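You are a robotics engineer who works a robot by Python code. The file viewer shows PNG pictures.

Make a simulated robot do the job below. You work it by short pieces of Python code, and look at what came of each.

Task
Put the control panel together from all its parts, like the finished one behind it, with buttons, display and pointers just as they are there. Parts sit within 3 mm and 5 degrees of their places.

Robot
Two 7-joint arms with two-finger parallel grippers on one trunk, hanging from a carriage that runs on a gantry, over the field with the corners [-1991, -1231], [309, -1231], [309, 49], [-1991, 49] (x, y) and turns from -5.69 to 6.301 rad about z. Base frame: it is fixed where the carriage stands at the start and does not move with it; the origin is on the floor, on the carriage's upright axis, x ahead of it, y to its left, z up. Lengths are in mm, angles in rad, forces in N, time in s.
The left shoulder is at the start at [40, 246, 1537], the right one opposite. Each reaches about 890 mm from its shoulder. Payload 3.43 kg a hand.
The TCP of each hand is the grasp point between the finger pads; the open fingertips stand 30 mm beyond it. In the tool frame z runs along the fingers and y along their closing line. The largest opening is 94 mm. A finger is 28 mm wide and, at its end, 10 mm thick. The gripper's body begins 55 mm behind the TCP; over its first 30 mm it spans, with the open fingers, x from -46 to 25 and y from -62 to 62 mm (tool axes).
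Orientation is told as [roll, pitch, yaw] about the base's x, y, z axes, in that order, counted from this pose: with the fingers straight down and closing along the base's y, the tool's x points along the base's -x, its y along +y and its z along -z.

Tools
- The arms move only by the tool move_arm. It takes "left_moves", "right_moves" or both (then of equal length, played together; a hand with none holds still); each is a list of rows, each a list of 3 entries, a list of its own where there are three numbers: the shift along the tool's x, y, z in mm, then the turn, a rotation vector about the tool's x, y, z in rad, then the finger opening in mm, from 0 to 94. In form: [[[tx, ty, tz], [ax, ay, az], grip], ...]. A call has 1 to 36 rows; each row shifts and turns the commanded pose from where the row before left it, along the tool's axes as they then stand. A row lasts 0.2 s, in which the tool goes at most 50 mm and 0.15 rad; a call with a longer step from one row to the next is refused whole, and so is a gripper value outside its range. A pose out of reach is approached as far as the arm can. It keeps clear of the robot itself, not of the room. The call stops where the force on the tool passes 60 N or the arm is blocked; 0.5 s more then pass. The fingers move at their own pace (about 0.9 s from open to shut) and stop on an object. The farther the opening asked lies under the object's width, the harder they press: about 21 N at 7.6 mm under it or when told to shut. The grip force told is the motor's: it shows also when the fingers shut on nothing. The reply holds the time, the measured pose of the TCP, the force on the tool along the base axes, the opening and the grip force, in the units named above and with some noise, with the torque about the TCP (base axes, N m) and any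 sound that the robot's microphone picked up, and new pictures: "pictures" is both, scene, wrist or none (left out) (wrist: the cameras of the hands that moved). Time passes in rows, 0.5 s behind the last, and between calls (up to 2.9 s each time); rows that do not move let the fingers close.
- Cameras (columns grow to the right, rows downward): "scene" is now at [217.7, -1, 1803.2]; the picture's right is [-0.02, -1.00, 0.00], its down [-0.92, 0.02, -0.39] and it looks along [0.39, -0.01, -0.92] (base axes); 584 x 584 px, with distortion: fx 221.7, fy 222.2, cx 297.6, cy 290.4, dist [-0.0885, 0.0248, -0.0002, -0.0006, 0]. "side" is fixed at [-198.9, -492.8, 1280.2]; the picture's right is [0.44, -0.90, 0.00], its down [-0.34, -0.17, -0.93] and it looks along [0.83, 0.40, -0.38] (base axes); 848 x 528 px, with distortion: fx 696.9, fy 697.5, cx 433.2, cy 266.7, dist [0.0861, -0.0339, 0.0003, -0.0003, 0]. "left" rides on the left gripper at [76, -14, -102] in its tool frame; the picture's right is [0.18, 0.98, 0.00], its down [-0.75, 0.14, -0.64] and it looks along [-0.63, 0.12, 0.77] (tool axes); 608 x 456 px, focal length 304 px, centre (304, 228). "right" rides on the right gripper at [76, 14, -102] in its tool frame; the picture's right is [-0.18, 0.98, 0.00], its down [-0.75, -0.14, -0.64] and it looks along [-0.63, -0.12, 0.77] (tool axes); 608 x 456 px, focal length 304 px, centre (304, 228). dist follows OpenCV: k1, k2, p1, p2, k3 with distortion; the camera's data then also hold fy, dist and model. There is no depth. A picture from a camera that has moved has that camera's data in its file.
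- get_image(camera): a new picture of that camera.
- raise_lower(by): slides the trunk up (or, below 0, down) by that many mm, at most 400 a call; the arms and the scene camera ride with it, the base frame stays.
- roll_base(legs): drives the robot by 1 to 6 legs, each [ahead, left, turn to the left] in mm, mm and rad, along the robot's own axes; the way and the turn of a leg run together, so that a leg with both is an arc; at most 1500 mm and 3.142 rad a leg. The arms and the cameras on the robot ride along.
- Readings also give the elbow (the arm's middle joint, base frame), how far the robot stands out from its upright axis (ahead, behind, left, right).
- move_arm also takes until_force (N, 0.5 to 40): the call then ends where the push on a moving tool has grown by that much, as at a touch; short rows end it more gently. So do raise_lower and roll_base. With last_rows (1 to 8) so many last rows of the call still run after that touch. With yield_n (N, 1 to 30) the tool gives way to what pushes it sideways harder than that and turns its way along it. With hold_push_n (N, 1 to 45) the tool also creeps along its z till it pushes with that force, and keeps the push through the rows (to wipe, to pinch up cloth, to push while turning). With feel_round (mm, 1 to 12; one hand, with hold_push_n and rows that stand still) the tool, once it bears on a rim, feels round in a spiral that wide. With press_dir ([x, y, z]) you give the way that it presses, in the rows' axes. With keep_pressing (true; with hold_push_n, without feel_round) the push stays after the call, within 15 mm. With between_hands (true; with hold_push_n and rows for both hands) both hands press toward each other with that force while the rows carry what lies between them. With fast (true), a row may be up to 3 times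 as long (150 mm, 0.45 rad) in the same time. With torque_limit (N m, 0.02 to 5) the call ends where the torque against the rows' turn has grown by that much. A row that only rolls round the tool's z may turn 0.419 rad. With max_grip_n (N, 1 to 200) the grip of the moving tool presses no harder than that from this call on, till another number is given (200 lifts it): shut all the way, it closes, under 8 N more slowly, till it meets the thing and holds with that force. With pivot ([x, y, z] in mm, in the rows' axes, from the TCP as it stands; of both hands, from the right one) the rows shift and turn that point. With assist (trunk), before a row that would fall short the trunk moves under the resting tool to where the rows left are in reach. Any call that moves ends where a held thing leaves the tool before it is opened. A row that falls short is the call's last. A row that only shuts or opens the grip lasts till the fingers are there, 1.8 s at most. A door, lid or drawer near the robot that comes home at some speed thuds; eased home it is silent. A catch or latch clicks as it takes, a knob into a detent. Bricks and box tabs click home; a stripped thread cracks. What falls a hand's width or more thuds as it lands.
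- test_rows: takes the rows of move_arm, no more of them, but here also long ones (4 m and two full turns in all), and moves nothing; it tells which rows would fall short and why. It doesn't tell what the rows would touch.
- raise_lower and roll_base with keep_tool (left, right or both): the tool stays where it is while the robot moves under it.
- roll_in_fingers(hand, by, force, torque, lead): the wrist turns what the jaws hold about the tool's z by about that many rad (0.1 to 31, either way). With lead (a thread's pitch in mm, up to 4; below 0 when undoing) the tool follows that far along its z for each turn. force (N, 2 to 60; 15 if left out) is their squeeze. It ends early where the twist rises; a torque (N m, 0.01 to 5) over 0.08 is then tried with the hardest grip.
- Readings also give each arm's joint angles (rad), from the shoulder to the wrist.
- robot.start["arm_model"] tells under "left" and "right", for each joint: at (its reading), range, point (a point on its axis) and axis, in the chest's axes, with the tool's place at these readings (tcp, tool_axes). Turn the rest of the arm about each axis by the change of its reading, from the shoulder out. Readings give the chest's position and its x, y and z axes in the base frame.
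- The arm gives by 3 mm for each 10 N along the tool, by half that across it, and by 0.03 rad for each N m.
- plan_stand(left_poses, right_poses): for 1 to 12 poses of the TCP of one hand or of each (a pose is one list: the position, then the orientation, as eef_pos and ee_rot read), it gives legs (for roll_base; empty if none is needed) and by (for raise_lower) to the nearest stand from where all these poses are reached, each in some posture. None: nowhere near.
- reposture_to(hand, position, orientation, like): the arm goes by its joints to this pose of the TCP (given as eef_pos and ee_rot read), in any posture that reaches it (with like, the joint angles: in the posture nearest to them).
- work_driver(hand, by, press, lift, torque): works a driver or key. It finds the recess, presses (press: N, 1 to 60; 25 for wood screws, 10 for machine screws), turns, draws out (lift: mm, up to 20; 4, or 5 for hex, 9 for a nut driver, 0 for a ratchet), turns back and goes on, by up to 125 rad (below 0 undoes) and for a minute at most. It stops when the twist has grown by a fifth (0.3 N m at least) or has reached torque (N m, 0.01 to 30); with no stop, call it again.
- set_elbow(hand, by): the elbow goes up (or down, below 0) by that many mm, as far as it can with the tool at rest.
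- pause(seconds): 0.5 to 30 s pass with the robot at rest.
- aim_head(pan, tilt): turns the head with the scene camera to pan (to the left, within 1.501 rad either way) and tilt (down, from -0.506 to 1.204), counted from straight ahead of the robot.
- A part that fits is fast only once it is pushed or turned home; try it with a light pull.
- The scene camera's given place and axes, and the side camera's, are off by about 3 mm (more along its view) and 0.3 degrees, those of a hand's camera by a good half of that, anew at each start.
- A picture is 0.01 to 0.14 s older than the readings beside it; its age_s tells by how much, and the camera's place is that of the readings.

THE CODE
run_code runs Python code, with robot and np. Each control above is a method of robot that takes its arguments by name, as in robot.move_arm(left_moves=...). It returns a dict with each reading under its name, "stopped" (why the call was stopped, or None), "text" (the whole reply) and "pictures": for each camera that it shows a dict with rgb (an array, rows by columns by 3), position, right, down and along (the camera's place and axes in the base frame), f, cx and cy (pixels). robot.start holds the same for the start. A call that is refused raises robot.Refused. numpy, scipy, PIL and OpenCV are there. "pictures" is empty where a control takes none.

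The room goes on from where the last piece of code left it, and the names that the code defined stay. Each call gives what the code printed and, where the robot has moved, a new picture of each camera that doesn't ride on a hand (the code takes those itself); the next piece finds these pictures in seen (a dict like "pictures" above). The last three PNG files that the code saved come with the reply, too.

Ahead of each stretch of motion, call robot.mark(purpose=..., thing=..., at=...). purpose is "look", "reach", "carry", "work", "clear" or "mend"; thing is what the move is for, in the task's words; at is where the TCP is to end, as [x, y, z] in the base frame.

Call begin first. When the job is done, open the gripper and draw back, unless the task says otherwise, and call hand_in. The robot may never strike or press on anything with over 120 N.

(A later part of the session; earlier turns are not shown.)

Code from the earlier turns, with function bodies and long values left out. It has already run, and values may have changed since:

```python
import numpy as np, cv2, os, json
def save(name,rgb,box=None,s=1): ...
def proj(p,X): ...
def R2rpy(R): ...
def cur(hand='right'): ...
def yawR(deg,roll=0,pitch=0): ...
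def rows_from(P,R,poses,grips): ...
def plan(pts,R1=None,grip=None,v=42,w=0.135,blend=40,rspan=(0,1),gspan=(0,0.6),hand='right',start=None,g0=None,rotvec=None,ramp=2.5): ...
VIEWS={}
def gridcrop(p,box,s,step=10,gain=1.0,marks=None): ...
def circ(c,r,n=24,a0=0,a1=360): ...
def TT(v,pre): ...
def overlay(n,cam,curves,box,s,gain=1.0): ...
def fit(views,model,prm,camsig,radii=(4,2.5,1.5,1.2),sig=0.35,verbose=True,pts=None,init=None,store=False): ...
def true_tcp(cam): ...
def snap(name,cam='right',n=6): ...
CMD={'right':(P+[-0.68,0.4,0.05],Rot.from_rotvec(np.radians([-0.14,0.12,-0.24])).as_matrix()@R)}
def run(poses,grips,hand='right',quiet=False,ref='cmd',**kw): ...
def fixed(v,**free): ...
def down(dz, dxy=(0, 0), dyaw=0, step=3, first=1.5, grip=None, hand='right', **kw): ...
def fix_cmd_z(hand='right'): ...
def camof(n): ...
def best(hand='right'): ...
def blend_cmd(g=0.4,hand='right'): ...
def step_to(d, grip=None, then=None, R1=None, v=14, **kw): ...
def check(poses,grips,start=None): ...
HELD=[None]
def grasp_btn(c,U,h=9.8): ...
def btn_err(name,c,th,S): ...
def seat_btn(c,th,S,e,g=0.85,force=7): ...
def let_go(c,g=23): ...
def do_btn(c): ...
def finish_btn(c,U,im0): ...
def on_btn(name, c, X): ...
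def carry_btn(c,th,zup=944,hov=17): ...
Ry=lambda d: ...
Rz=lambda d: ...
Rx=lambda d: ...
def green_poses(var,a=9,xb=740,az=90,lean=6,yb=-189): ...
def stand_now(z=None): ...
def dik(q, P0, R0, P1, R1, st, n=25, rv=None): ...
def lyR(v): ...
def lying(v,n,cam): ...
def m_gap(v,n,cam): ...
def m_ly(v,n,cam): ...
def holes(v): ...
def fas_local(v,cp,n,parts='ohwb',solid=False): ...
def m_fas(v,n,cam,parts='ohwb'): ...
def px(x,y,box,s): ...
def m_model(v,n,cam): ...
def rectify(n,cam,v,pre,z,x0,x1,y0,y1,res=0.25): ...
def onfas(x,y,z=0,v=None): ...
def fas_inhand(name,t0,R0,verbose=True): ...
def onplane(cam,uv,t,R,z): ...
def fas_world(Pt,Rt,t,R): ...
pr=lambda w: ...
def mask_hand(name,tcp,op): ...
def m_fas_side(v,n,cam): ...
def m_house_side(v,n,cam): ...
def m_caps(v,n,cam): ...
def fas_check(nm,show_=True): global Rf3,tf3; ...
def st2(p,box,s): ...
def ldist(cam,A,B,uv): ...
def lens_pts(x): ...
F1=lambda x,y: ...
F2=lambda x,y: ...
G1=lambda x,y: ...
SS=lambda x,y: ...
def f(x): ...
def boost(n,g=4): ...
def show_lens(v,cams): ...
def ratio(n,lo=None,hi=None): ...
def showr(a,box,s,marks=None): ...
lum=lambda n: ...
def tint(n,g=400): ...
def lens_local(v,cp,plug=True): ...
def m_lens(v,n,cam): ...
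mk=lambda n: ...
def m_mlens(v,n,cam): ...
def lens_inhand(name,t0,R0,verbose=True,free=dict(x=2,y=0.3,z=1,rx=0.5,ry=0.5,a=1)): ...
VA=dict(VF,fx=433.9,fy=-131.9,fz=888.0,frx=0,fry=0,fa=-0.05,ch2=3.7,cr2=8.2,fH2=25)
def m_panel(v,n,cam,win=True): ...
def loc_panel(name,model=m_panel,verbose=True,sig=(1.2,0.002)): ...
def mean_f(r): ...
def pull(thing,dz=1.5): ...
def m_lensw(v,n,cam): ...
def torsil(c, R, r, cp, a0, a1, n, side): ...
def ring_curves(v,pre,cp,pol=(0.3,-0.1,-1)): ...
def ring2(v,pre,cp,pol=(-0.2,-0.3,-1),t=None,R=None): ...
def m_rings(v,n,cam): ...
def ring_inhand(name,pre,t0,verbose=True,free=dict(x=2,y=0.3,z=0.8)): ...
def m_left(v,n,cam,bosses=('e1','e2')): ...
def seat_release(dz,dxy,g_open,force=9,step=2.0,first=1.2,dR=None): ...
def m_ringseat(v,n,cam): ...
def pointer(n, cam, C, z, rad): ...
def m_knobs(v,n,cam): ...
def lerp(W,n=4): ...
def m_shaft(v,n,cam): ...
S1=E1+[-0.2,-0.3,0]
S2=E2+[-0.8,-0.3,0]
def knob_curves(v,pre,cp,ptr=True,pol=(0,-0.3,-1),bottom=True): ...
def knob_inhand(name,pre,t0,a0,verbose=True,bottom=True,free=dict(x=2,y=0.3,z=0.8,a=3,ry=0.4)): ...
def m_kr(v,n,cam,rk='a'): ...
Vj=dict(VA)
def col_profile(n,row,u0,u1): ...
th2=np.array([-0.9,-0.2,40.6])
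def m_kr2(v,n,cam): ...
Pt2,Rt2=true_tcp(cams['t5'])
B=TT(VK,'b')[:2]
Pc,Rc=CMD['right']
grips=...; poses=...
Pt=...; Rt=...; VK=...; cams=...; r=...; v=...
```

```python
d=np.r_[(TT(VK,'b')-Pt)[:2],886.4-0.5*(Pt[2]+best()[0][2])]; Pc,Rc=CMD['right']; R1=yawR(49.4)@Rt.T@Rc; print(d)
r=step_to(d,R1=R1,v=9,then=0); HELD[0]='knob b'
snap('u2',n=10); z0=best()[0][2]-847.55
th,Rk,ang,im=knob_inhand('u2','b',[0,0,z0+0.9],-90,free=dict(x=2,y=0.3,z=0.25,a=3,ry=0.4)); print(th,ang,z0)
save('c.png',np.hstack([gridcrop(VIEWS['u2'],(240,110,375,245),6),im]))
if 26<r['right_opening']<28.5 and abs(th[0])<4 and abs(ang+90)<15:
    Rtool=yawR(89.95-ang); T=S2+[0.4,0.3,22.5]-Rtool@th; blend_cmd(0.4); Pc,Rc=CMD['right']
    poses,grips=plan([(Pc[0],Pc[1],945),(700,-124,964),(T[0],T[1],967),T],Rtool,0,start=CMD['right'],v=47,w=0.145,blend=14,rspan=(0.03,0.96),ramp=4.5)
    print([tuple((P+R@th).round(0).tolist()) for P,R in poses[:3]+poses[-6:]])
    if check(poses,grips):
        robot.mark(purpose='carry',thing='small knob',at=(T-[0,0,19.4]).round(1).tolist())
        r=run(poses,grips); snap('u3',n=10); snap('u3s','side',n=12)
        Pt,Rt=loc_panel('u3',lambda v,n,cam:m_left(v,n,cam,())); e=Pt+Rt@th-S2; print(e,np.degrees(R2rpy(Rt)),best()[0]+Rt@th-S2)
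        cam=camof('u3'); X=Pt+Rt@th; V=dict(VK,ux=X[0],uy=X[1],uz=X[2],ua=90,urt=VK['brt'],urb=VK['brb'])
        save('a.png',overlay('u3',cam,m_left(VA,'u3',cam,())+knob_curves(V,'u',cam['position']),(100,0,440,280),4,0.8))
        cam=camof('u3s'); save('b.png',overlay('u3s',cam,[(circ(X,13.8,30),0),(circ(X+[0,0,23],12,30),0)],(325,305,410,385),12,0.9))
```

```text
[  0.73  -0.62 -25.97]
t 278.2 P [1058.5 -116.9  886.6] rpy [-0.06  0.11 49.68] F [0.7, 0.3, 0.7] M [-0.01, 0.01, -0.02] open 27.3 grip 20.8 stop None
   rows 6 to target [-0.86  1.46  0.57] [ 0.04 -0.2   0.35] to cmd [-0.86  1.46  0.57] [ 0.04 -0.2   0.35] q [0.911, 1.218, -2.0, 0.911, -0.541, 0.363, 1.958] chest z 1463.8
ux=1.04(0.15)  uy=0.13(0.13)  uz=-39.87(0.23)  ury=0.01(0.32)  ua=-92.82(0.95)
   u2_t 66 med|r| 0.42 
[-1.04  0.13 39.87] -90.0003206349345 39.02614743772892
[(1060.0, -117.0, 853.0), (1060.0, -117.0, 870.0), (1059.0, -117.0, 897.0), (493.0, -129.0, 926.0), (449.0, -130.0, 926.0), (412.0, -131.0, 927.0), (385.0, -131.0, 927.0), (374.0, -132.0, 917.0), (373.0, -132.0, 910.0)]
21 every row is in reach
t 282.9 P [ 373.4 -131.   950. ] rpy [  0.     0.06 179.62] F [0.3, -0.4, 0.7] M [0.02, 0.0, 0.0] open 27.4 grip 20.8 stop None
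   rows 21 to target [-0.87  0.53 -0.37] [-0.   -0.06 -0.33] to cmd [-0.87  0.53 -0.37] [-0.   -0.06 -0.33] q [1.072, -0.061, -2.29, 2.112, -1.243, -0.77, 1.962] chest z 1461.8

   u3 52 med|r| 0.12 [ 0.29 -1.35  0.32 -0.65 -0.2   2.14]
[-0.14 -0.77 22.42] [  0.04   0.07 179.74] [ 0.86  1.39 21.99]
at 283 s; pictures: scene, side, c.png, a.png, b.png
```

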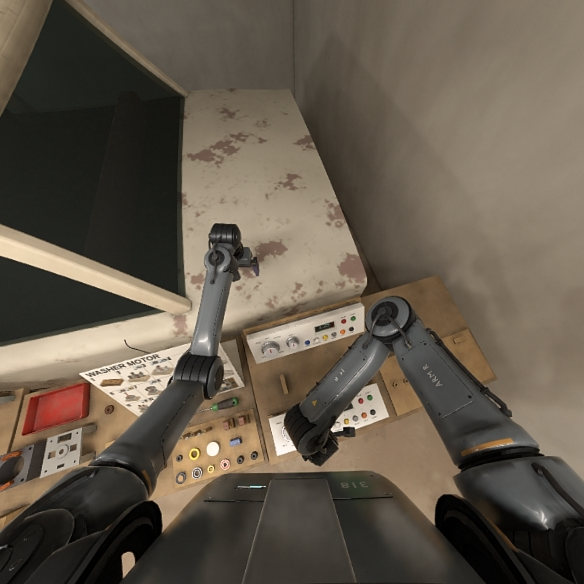

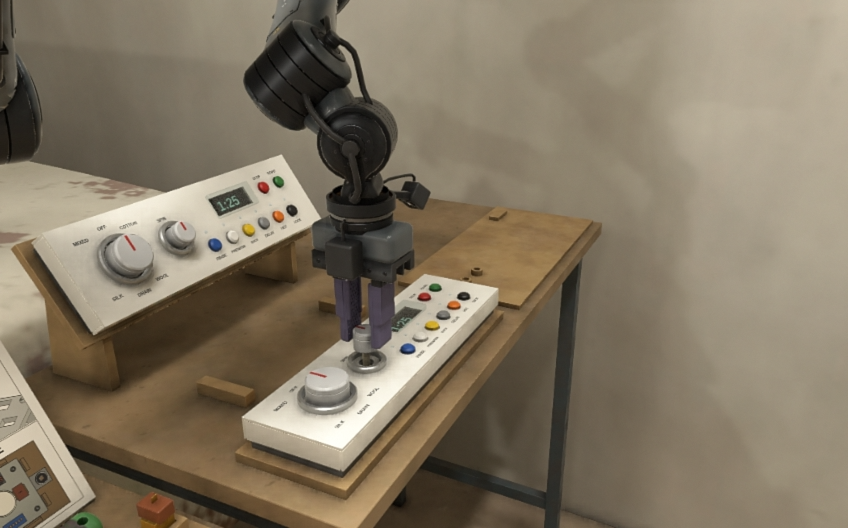

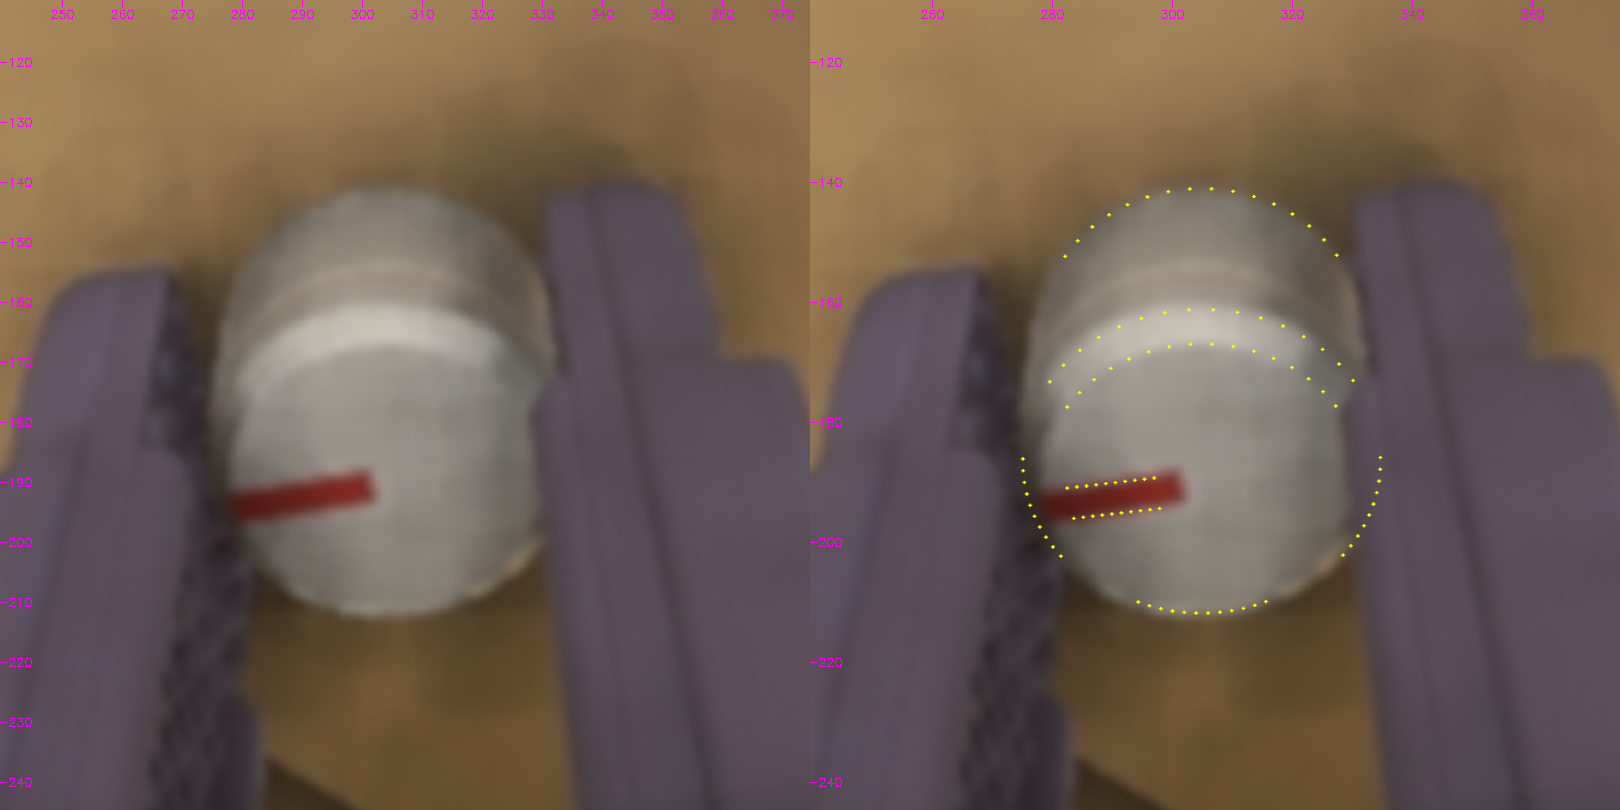

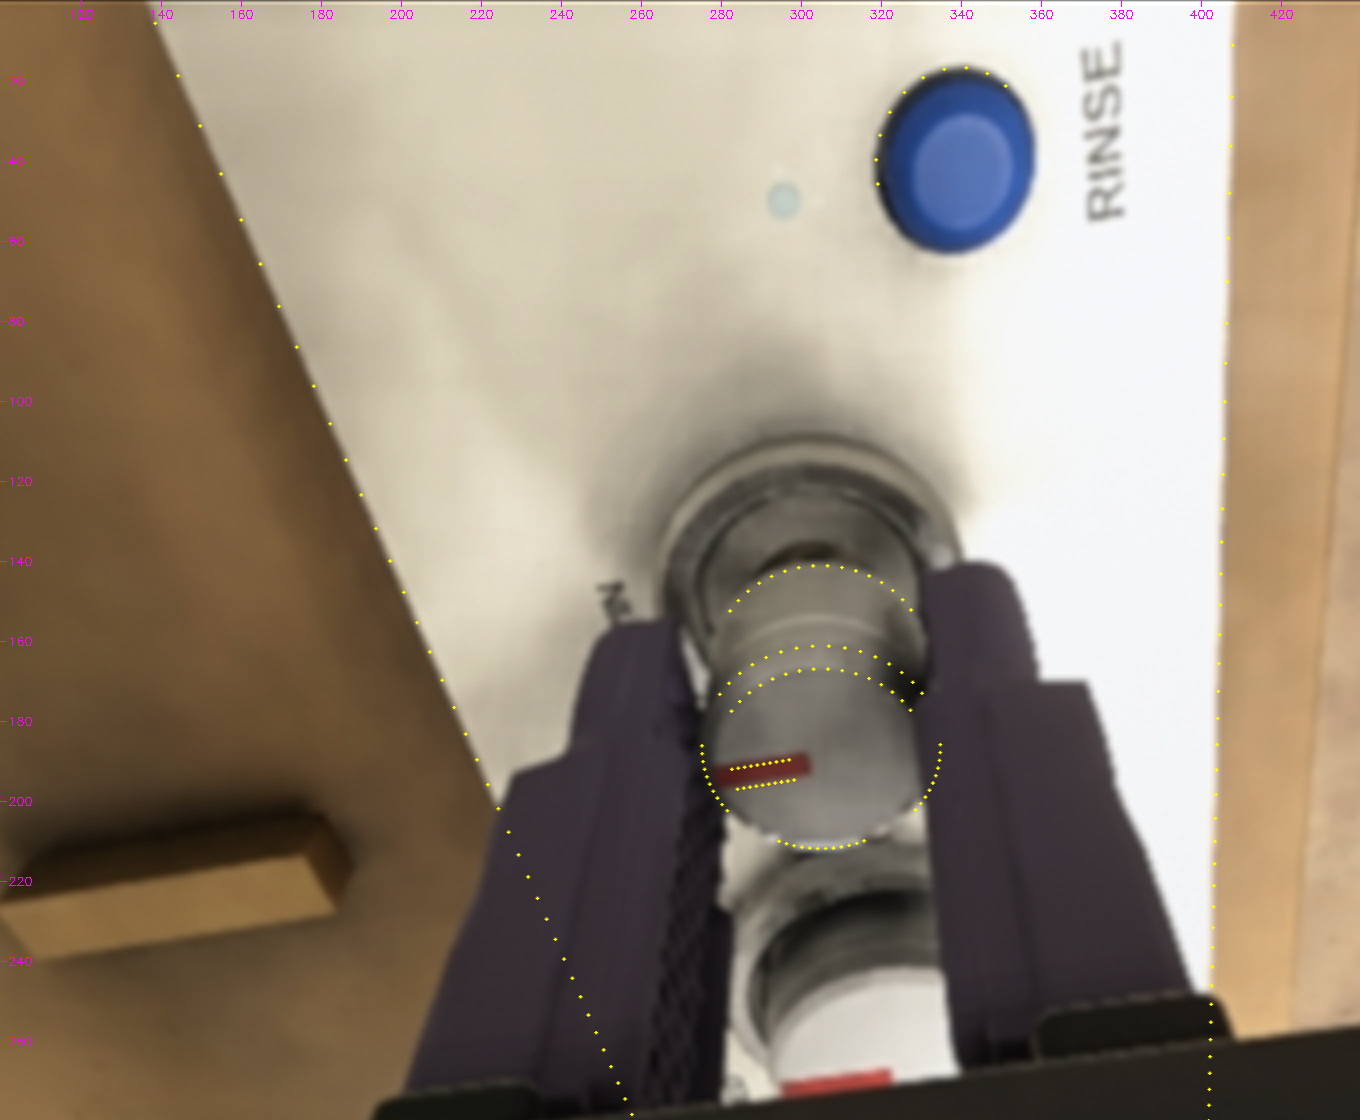

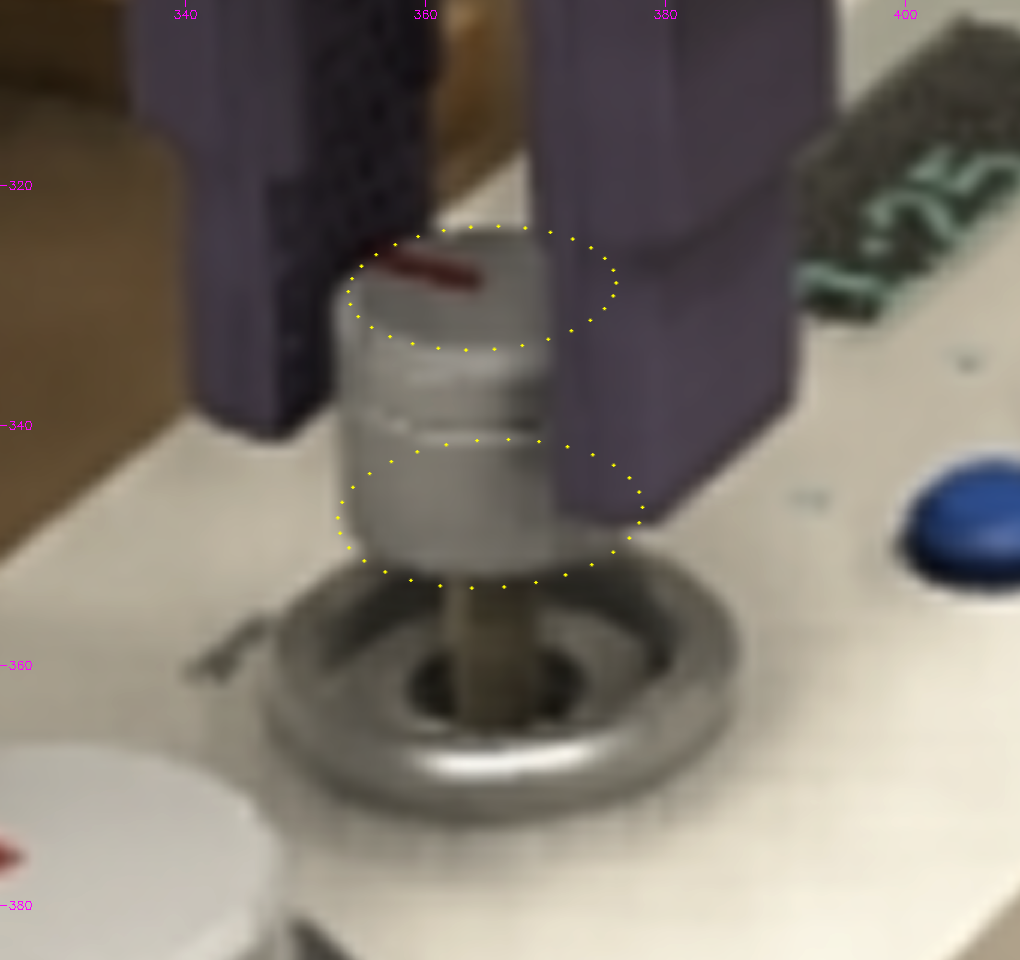

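```python
print(cur())
print(CMD['right'])
print(S1,S2)
```

```text
(array([ 373.4, -131. ,  950. ]), array([[ 1.  , -0.01,  0.  ],
       [-0.01, -1.  , -0.  ],
       [ 0.  , -0.  , -1.  ]]))
(array([ 374.27, -131.53,  950.37]), array([[ 1., -0.,  0.],
       [-0., -1.,  0.],
       [-0., -0., -1.]]))
[ 298.35 -131.89  888.  ] [ 372.84 -131.95  888.  ]
at 283 s; pictures: none, as the robot has not moved
```

```python
robot.mark(purpose="carry", thing="small knob", at=[373.8,-130.3,930.5])
r=down(23.4,(0.4,0.8),dyaw=0.2,step=1.8,first=1.2,until_force=12)
print(r['text'])
if r['stopped']: fix_cmd_z()
snap('u4'); snap('u4s','side')
save(VIEWS['u4']['rgb'],'u4.png') if False else None
from PIL import Image
Image.fromarray(np.clip(VIEWS['u4']['rgb'],0,255).astype(np.uint8)).resize((1216,912),Image.BICUBIC).save('u4.png')
Image.fromarray(np.clip(VIEWS['u4s']['rgb'],0,255).astype(np.uint8)).save('u4s.png')
```

```text
t 286.5 P [ 373.7 -131.   930.1] rpy [   0.06    0.23 -179.79] F [2.3, -1.7, 0.7] M [0.0, -0.02, 0.0] open 27.4 grip 21.0 stop stopped in row 14 (right hand): the force on the tool changed by as much as was asked; the commanded pose now lies on the row's line, as far along as the tool got
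   >> heard: snap
   >> stopped in row 14 (right hand): the force on the tool changed by as much as was asked; the commanded pose now lies on the row's line, as far along as the tool got
   rows 14 to target [-0.97 -0.27  3.13] [-0.06 -0.23  0.06] to cmd [-0.97 -0.27  3.13] [-0.06 -0.23  0.06] q [1.044, -0.044, -2.314, 2.054, -1.18, -0.787, 1.868] chest z 1461.7
time: 286.5
left_eef_pos: [279.8, 422.7, 1034.9]
left_ee_rot: [0.001, 0.002, 1.299]
left_ft_force: [0.4, 0.5, 0.5]
left_moment: [0.0, -0.03, -0.01]
left_opening: 94.1
left_grasp_force: 0.0
left_joint angles: [0.525, -0.047, -0.091, 1.239, 0.024, -1.766, 0.079]
left_elbow: [150.7, 86.9, 1183.7]
right_eef_pos: [373.7, -131.0, 930.1]
right_ee_rot: [0.001, 0.004, -3.138]
right_ft_force: [2.3, -1.7, 0.7]
right_moment: [0.0, -0.02, 0.0]
right_opening: 27.4
right_grasp_force: 21.0
right_joint angles: [1.044, -0.044, -2.314, 2.054, -1.18, -0.787, 1.868]
right_elbow: [590.9, 52.2, 1274.3]
right joints allow a turn about the tool's z of: [1.222, -5.061]
trunk travel left (down, up): [-616.0, 165.0]
robot x, y, heading: [303.0, -204.1, 1.299]
stands out: [641.0, 94.0, 306.0, 314.0]
chest position: [305.6, -201.5, 1461.7]
chest axes: [[0.2684, 0.9633, -0.0001], [-0.9633, 0.2684, -0.0003], [-0.0003, 0.0001, 1.0]]
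head pan, tilt: [-0.017, 1.176]
heard: snap
stopped in row 14 (right hand): the force on the tool changed by as much as was asked; the commanded pose now lies on the row's line, as far along as the tool got
at 287 s; pictures: scene, side, u4.png, u4s.png
```

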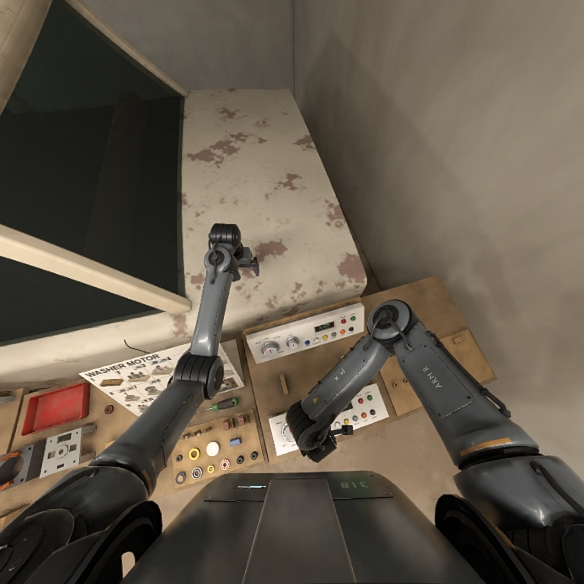

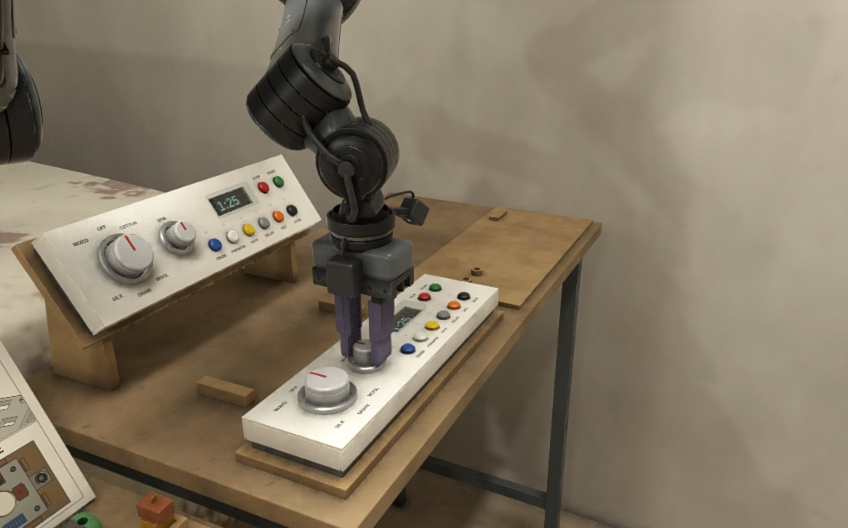

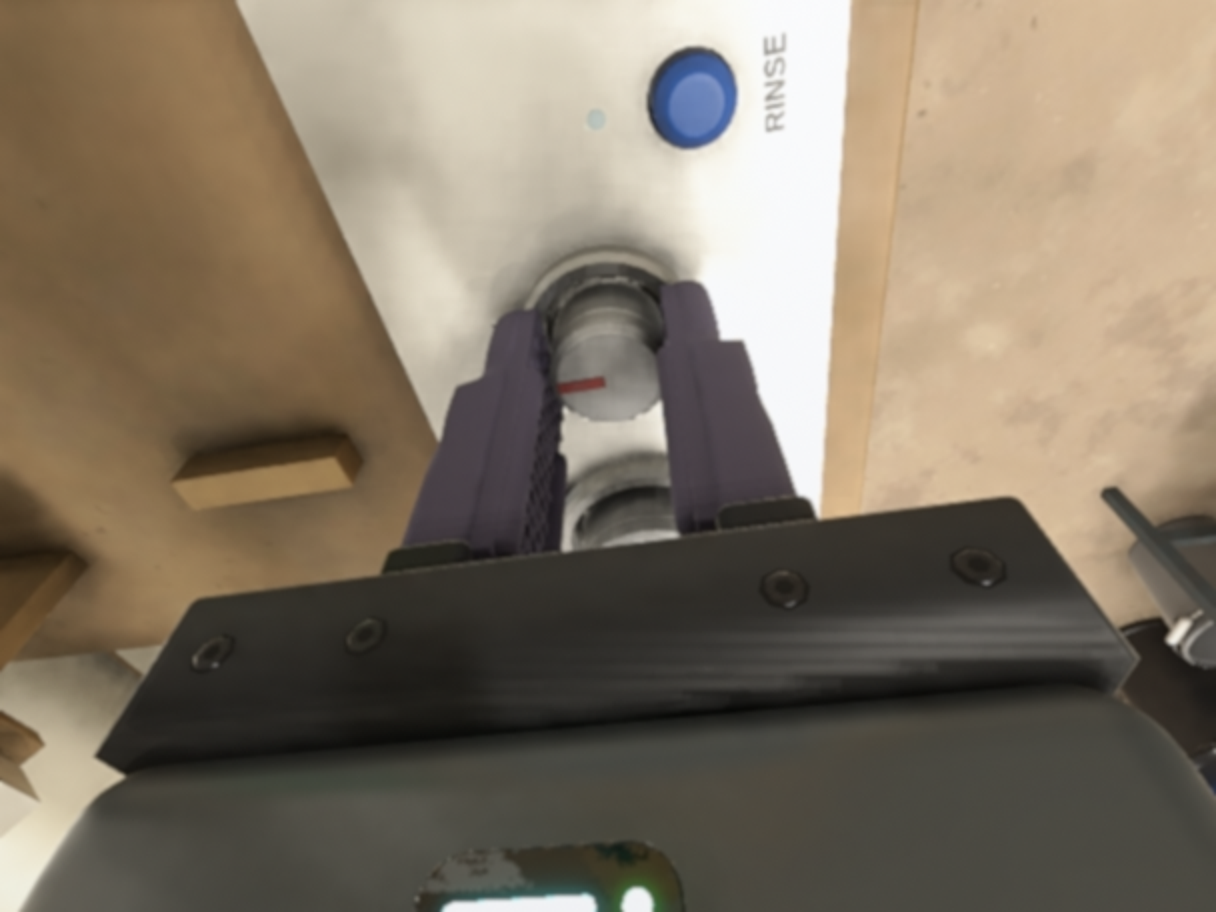

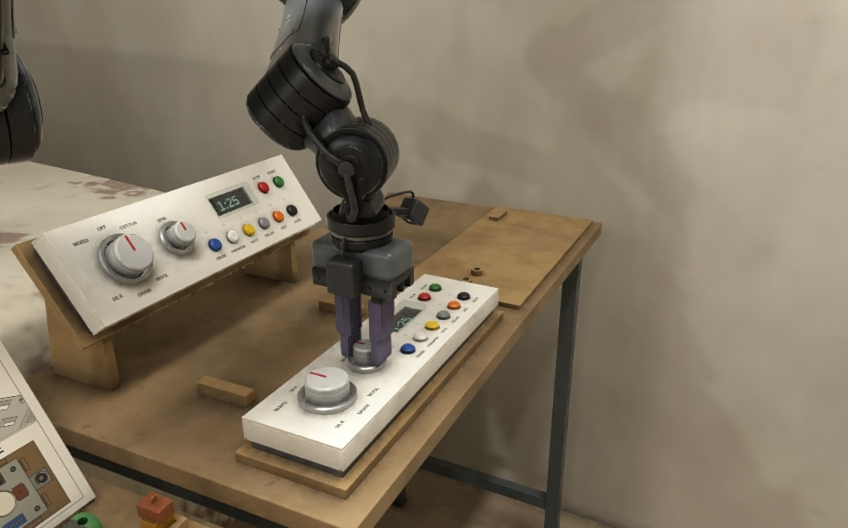

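```python
print(pointer('u4',camof('u4'),S2,888+26.4,16))
Pt,Rt=loc_panel('u4',lambda v,n,cam:m_left(v,n,cam,()))
print(Pt,Rt)
print(CMD['right'],cur())
```

```text
(np.float64(90.20143333708369), array([ 373.65, -129.65]), array([ 373.65, -119.55]))

   u4 52 med|r| 0.08 [ 0.35 -0.61  0.84 -0.16  0.41  1.76]
[ 373.98 -131.75  930.96] [[ 1.    0.01  0.  ]
 [ 0.01 -1.   -0.  ]
 [ 0.    0.   -1.  ]]
(array([ 374.67, -130.73,  930.1 ]), array([[ 1.,  0.,  0.],
       [ 0., -1.,  0.],
       [-0., -0., -1.]])) (array([ 373.7, -131. ,  930.1]), array([[ 1.,  0.,  0.],
       [ 0., -1., -0.],
       [ 0.,  0., -1.]]))
at 287 s; pictures: none, as the robot has not moved
```

```python
Pc,Rc=CMD['right']
tgt=np.array([560.,-170.,1060.])
poses,grips=plan([Pc+[0,0,75],tgt],Rc,70,start=CMD['right'],v=40,blend=35,g0=40,gspan=(0.25,0.8))
poses=[(Pc,Rc)]+poses; grips=[40]+grips
for p,g in zip(poses,grips): print(p[0].round(1),g)
rows=rows_from(Pc,Rc,poses,grips)
print(robot.test_rows(right_moves=rows)['text'])
```

```text
[ 374.7 -130.7  930.1] 40
[ 374.7 -130.7  940.7] 40
[ 374.7 -130.7  966.6] 40
[ 385.5 -133.  1001.9] 70
[ 418.5 -140.  1018.1] 70
[ 454.3 -147.6 1028.7] 70
[ 490.  -155.2 1039.3] 70
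[ 525.7 -162.7 1049.8] 70
[ 550.  -167.9 1057. ] 70
[ 560. -170. 1060.] 70
right hand would fall short: row 5, 7, 8, 9, 10 (row 5: the arm would meet the robot's body; short by 36.0 mm and 0.0 rad; the last pose is in reach with the trunk moved by 100.0 mm; with assist the robot looks for a place from which the rows are in reach)
at 287 s; pictures: scene, side
```

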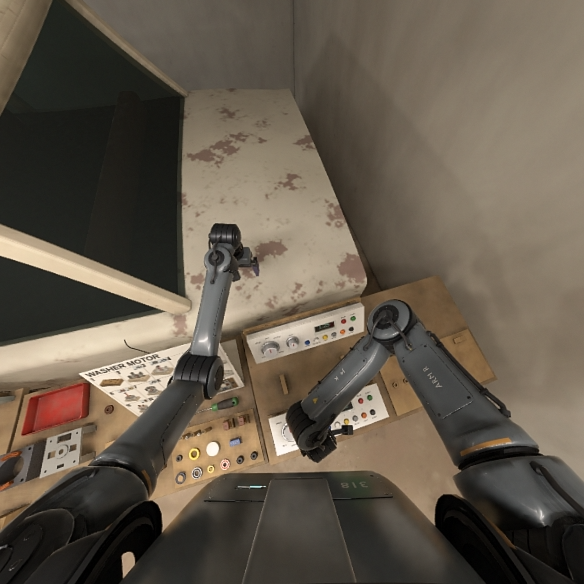

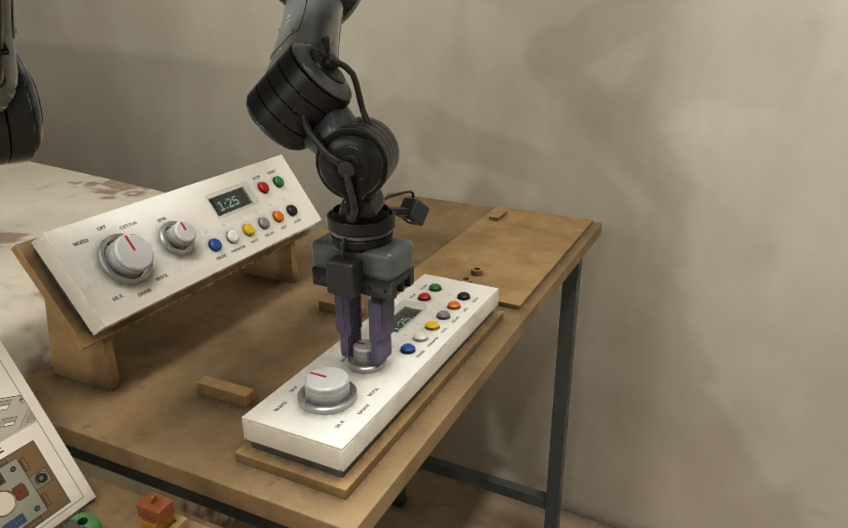

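```python
Pc,Rc=CMD['right']
opts={}
for k,pts in {'a':[Pc+[0,0,55],np.array([470,-130,995.]),np.array([600.,-150,1030])],
              'b':[Pc+[0,0,55],np.array([600.,-150,1030])],
              'c':[Pc+[0,0,60],np.array([560.,-110,1040])],
              'd':[Pc+[0,0,55],np.array([600.,-150,1010])],
              'e':[Pc+[0,0,60],np.array([520.,-60,1040])]}.items():
    poses,grips=plan(pts,Rc,70,start=CMD['right'],v=40,blend=25,g0=40,gspan=(0.25,0.8))
    poses=[(Pc,Rc)]+poses; grips=[40]+grips
    opts[k]=(poses,grips)
    print(k,len(poses),robot.test_rows(right_moves=rows_from(Pc,Rc,poses,grips))['text'])
for p,g in zip(*opts['b']): print(p[0].round(1),g)
```

```text
a 11 right hand would fall short: row 9, 10 (row 9: joint 4, 5 at its end (1 is at the shoulder); short by 12.0 mm and 0.0 rad; the last pose is in reach with the trunk moved by 50.0 mm; with assist the robot looks for a place from which the rows are in reach)
b 11 right hand would fall short: row 9, 10 (row 9: joint 4, 5 at its end (1 is at the shoulder); short by 30.0 mm and 0.0 rad; the last pose is in reach with the trunk moved by 50.0 mm; with assist the robot looks for a place from which the rows are in reach)
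c 10 right hand would fall short: row 9, 10 (row 9: joint 4, 5 at its end (1 is at the shoulder); short by 25.0 mm and 0.0 rad; the last pose is in reach with the trunk moved by 50.0 mm; with assist the robot looks for a place from which the rows are in reach)
d 10 every row is in reach
e 9 every row is in reach
[ 374.7 -130.7  930.1] 40
[ 374.7 -130.7  939.9] 40
[ 374.8 -130.7  963.8] 40
[ 395.5 -132.5  989.1] 40
[ 429.7 -135.4  996.1] 70
[ 464.1 -138.4 1002.9] 70
[ 498.4 -141.3 1009.8] 70
[ 532.7 -144.2 1016.6] 70
[ 567.  -147.2 1023.4] 70
[ 590.4 -149.2 1028.1] 70
[ 600. -150. 1030.] 70
at 287 s; pictures: scene, side
```

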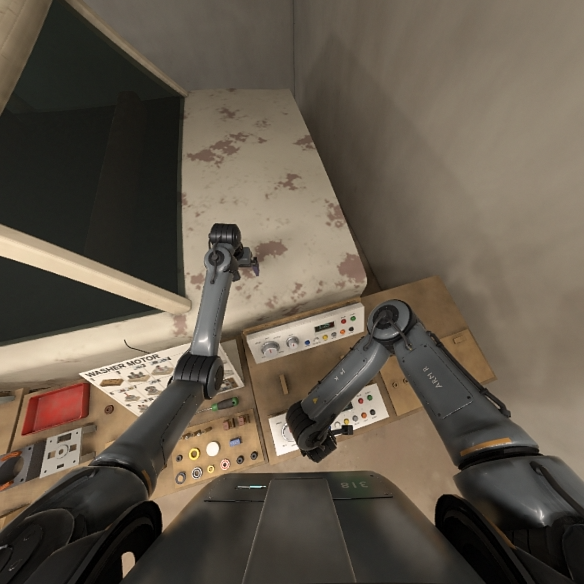

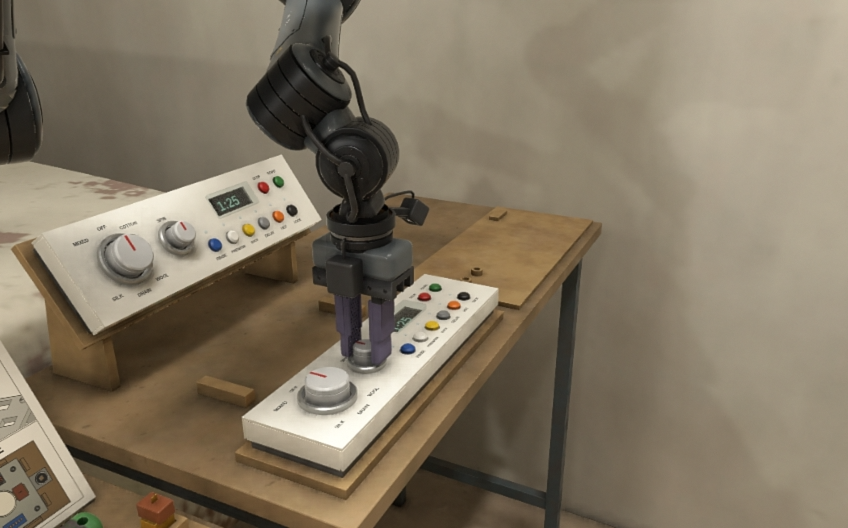

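```python
Pc,Rc=CMD['right']
tgt=np.array([600.,-150,1012])
poses,grips=plan([Pc+[0,0,58],tgt],Rc,90,start=CMD['right'],v=40,blend=25,g0=40,gspan=(0.2,0.8))
poses=[(Pc,Rc)]+poses; grips=[40]+grips
t=robot.test_rows(right_moves=rows_from(Pc,Rc,poses,grips))['text']; print(t)
assert 'every row' in t
robot.mark(purpose="clear", thing="small knob", at=tgt.tolist())
r=run(poses,grips)
snap('z1'); snap('z1s','side')
Image.fromarray(np.clip(VIEWS['z1']['rgb'],0,255).astype(np.uint8)).resize((1216,912),Image.BICUBIC).save('z1.png')
Image.fromarray(np.clip(VIEWS['z1s']['rgb'],0,255).astype(np.uint8)).crop((20,140,520,510)).resize((1500,1110),Image.BICUBIC).save('z1s.png')
```

```text
every row is in reach
t 289.6 P [ 599.3 -152.  1012.3] rpy [  -0.17   -0.29 -179.74] F [-0.1, -0.3, 0.1] M [0.03, 0.03, 0.01] open 90.1 grip 0.0 stop None
   rows 11 to target [-0.7 -2.   0.3] [0.17 0.29 0.11] to cmd [-0.7 -2.   0.3] [0.17 0.29 0.11] q [1.255, 1.169, -2.335, 2.513, -0.867, -0.878, 0.778] chest z 1461.5
at 290 s; pictures: scene, side, z1.png, z1s.png
```

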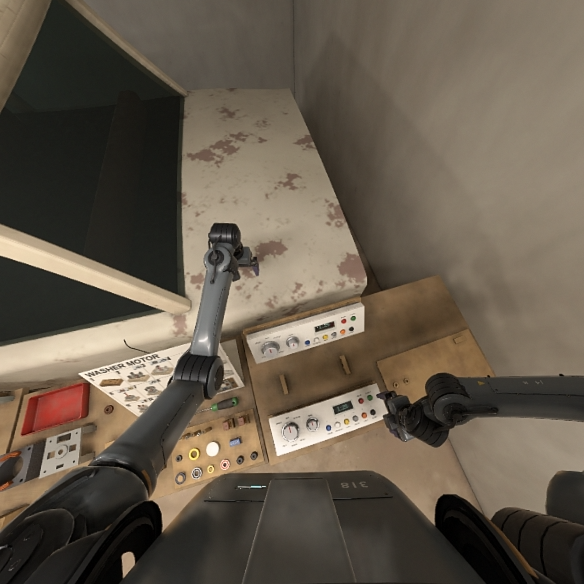

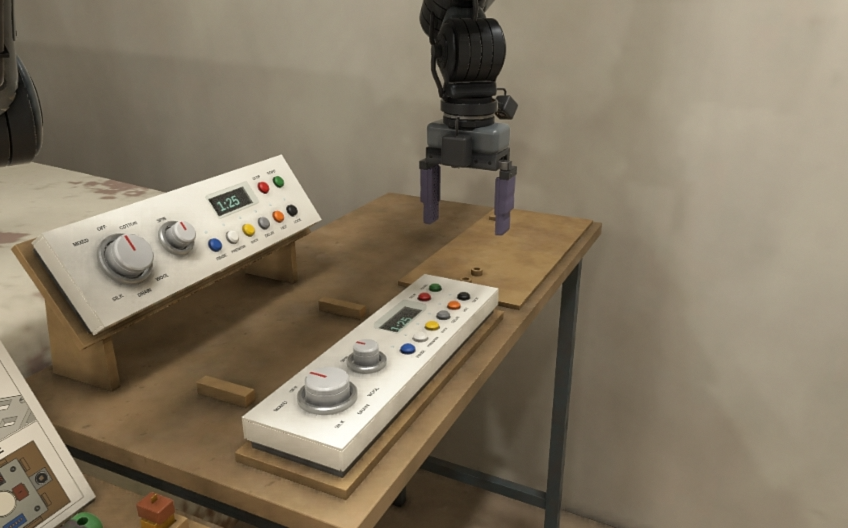

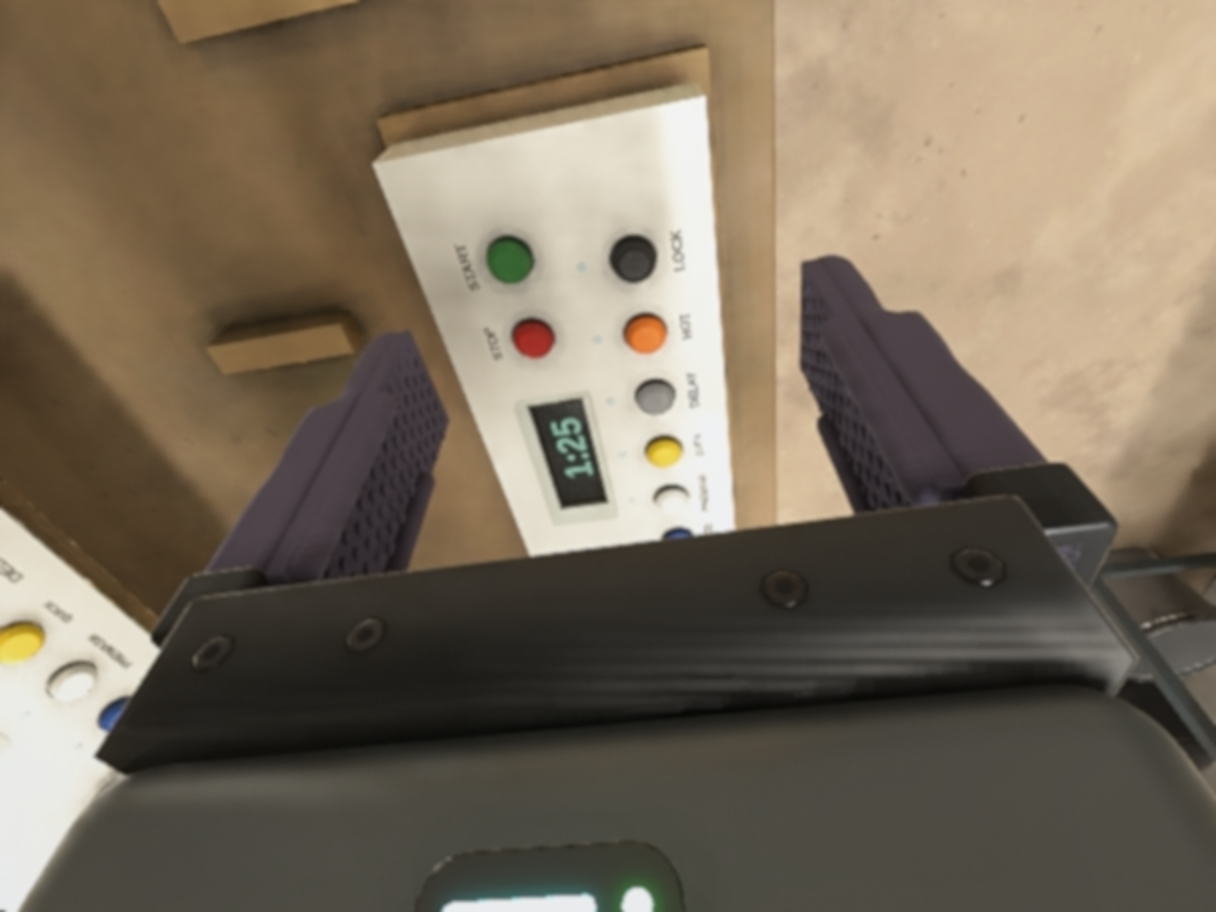

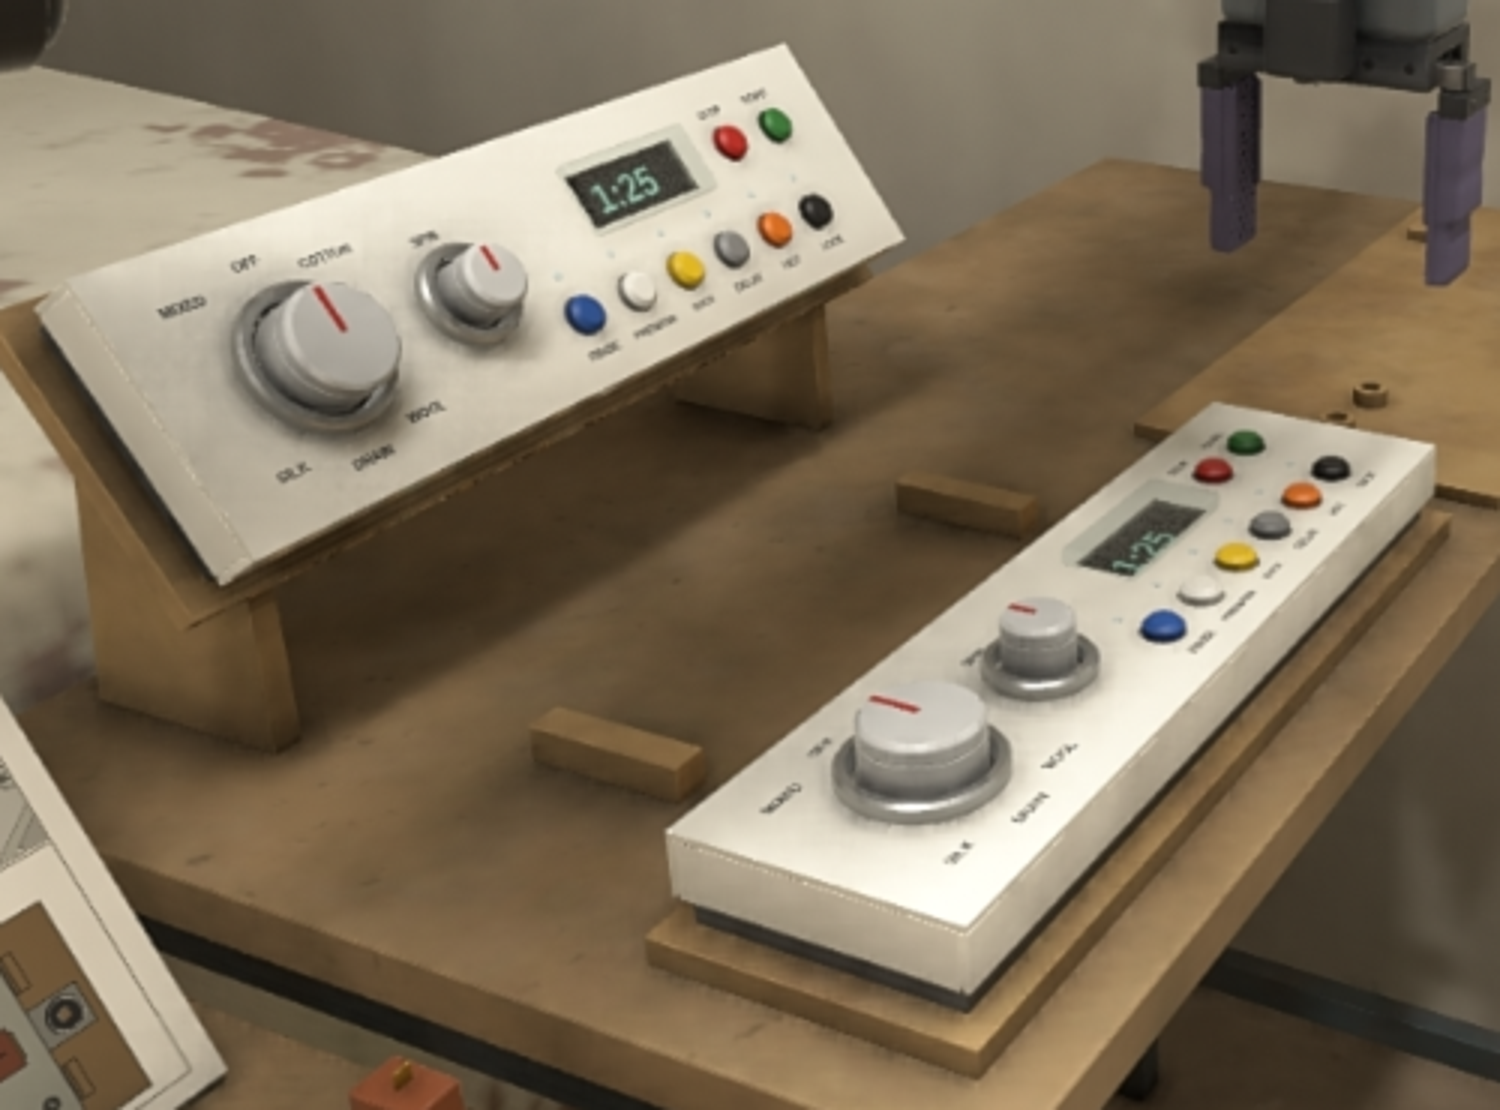

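```python
cam=camof('z1s')
for nm,S,rad in (('large',S1,24),('small',S2,16)):
    for z in (888+25.4,888+26.4,888+27.4):
        a,p0,p1=pointer('z1s',cam,S,z,rad); print(nm,z,round(a,1),p0-S[:2],p1-S[:2])
snap('z1c','scene',n=8)
im=np.clip(VIEWS['z1c']['rgb'],0,255).astype(np.uint8)
Image.fromarray(im).crop((230,270,510,480)).resize((1400,1050),Image.BICUBIC).save('z1c.png')
```

```text
large 913.4 89.1 [1.04 1.68] [ 1.47 19.71]
large 914.4 89.2 [-0.31  0.77] [ 0.12 18.7 ]
large 915.4 89.1 [-1.67 -0.22] [-1.23 17.71]
small 913.4 87.0 [1.59 1.94] [ 2.49 11.88]
small 914.4 87.0 [0.03 0.96] [ 0.94 10.86]
small 915.4 87.4 [-1.49  0.1 ] [-0.63  9.85]
at 290 s; pictures: z1c.png
```

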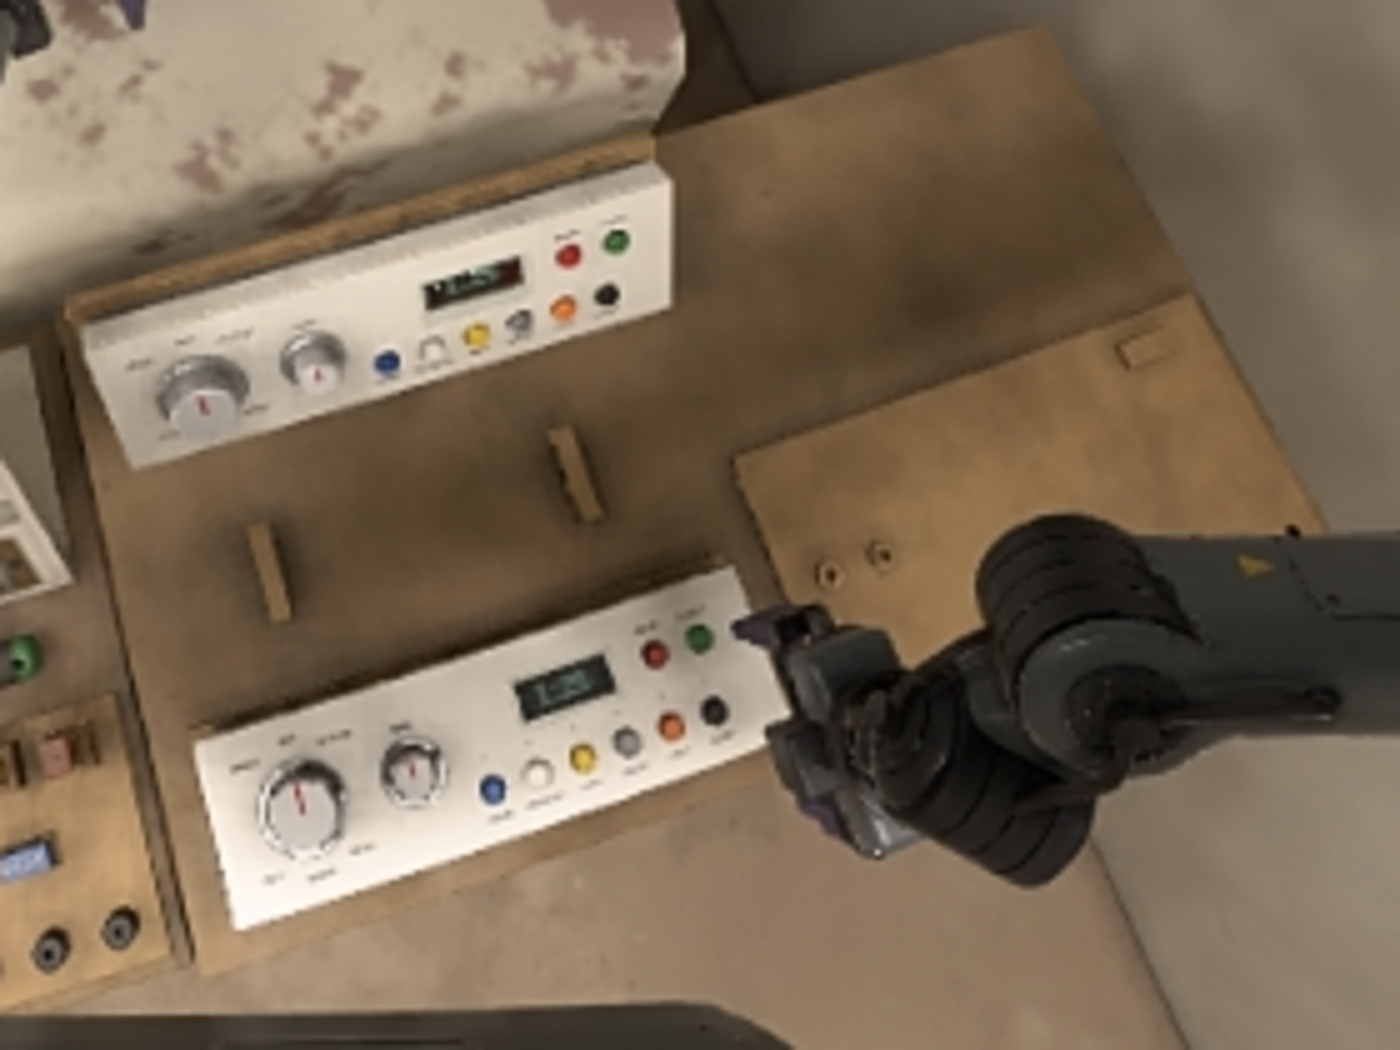

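```python
from scipy.optimize import least_squares
from scipy.ndimage import gaussian_filter
from scipy.special import erf
snap('z2s','side',n=16)
cam=camof('z2s'); rgb=VIEWS['z2s']['rgb'].astype(float)
def fitptr(rgb,cam,toW,L0,rad):
    # model: a red bar on the knob's top, blurred; fitted to the redness of the pixels
    g=np.arange(-rad,rad,0.1); XX,YY=np.meshgrid(g,g)
    uv=proj(cam,toW(XX,YY)); 
    c=proj(cam,toW(np.array(0.),np.array(L0/2+1)))
    u0,v0=int(c[0])-16,int(c[1])-16
    out={}
    for nm,red in (('R-G',rgb[...,0]-rgb[...,1]),('G',-rgb[...,1])):
        sub=red[v0:v0+33,u0:u0+33]
        inside=(np.hypot(XX,YY)<rad-3)&(np.abs(XX)<5)&(YY>-3)
        m=np.zeros((33,33),bool); iu=np.round(uv[inside]-[u0,v0]).astype(int); ok=(iu>=0).all(1)&(iu<33).all(1); m[iu[ok,1],iu[ok,0]]=True
        def model(p):
            a,x0,s0,s1,w,sg=p
            s=np.linspace(s0,s1,80)[:,None]; q=np.linspace(-w/2,w/2,15)[None,:]
            X=x0+(s-L0/2)*np.cos(a)-q*np.sin(a); Y=L0/2+(s-L0/2)*np.sin(a)+q*np.cos(a)
            P=proj(cam,toW(X,Y)).reshape(-1,2)-[u0,v0]
            vv,uu=np.nonzero(m)
            return np.exp(-((uu[:,None]-P[:,0])**2+(vv[:,None]-P[:,1])**2)/(2*sg*sg)).mean(1)
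        vv,uu=np.nonzero(m)
        def res(p):
            A=np.c_[model(p),np.ones(m.sum()),uu,vv]; k=np.linalg.lstsq(A,sub[m],rcond=None)[0]; return A@k-sub[m]
        s=least_squares(res,[np.pi/2,0.3,1,L0,2.2,0.8],bounds=([1,-4,-4,5,1,0.3],[2.2,4,5,25,4,2]))
        J=s.jac; sd=np.sqrt(np.diag(np.linalg.pinv(J.T@J))*np.mean(s.fun**2))
        out[nm]=(round(np.degrees(s.x[0]),1),round(np.degrees(sd[0]),1),s.x[1:].round(2))
    return out
for nm,S,L0,rad in (('large',S1,19,22.5),('small',S2,11,15)):
    toW=lambda X,Y,S=S: np.stack([X+S[0],Y+S[1],np.full_like(X,914.4)],-1)
    print(nm,fitptr(rgb,cam,toW,L0,rad))
Image.fromarray(np.clip(rgb,0,255).astype(np.uint8)).crop((285,325,405,425)).resize((1200,1000),Image.BICUBIC).save('z2s.png')
```

```text
large {'R-G': (np.float64(89.8), np.float64(0.2), array([-0.1 ,  0.56, 19.58,  3.12,  1.2 ])), 'G': (np.float64(90.0), np.float64(0.2), array([-0.25,  0.4 , 19.35,  3.09,  0.52]))}
small {'R-G': (np.float64(93.1), np.float64(0.4), array([ 0.56,  0.73, 11.24,  1.  ,  1.26])), 'G': (np.float64(93.2), np.float64(0.5), array([ 0.39,  0.56, 11.1 ,  3.09,  0.56]))}
at 290 s; pictures: z2s.png
```

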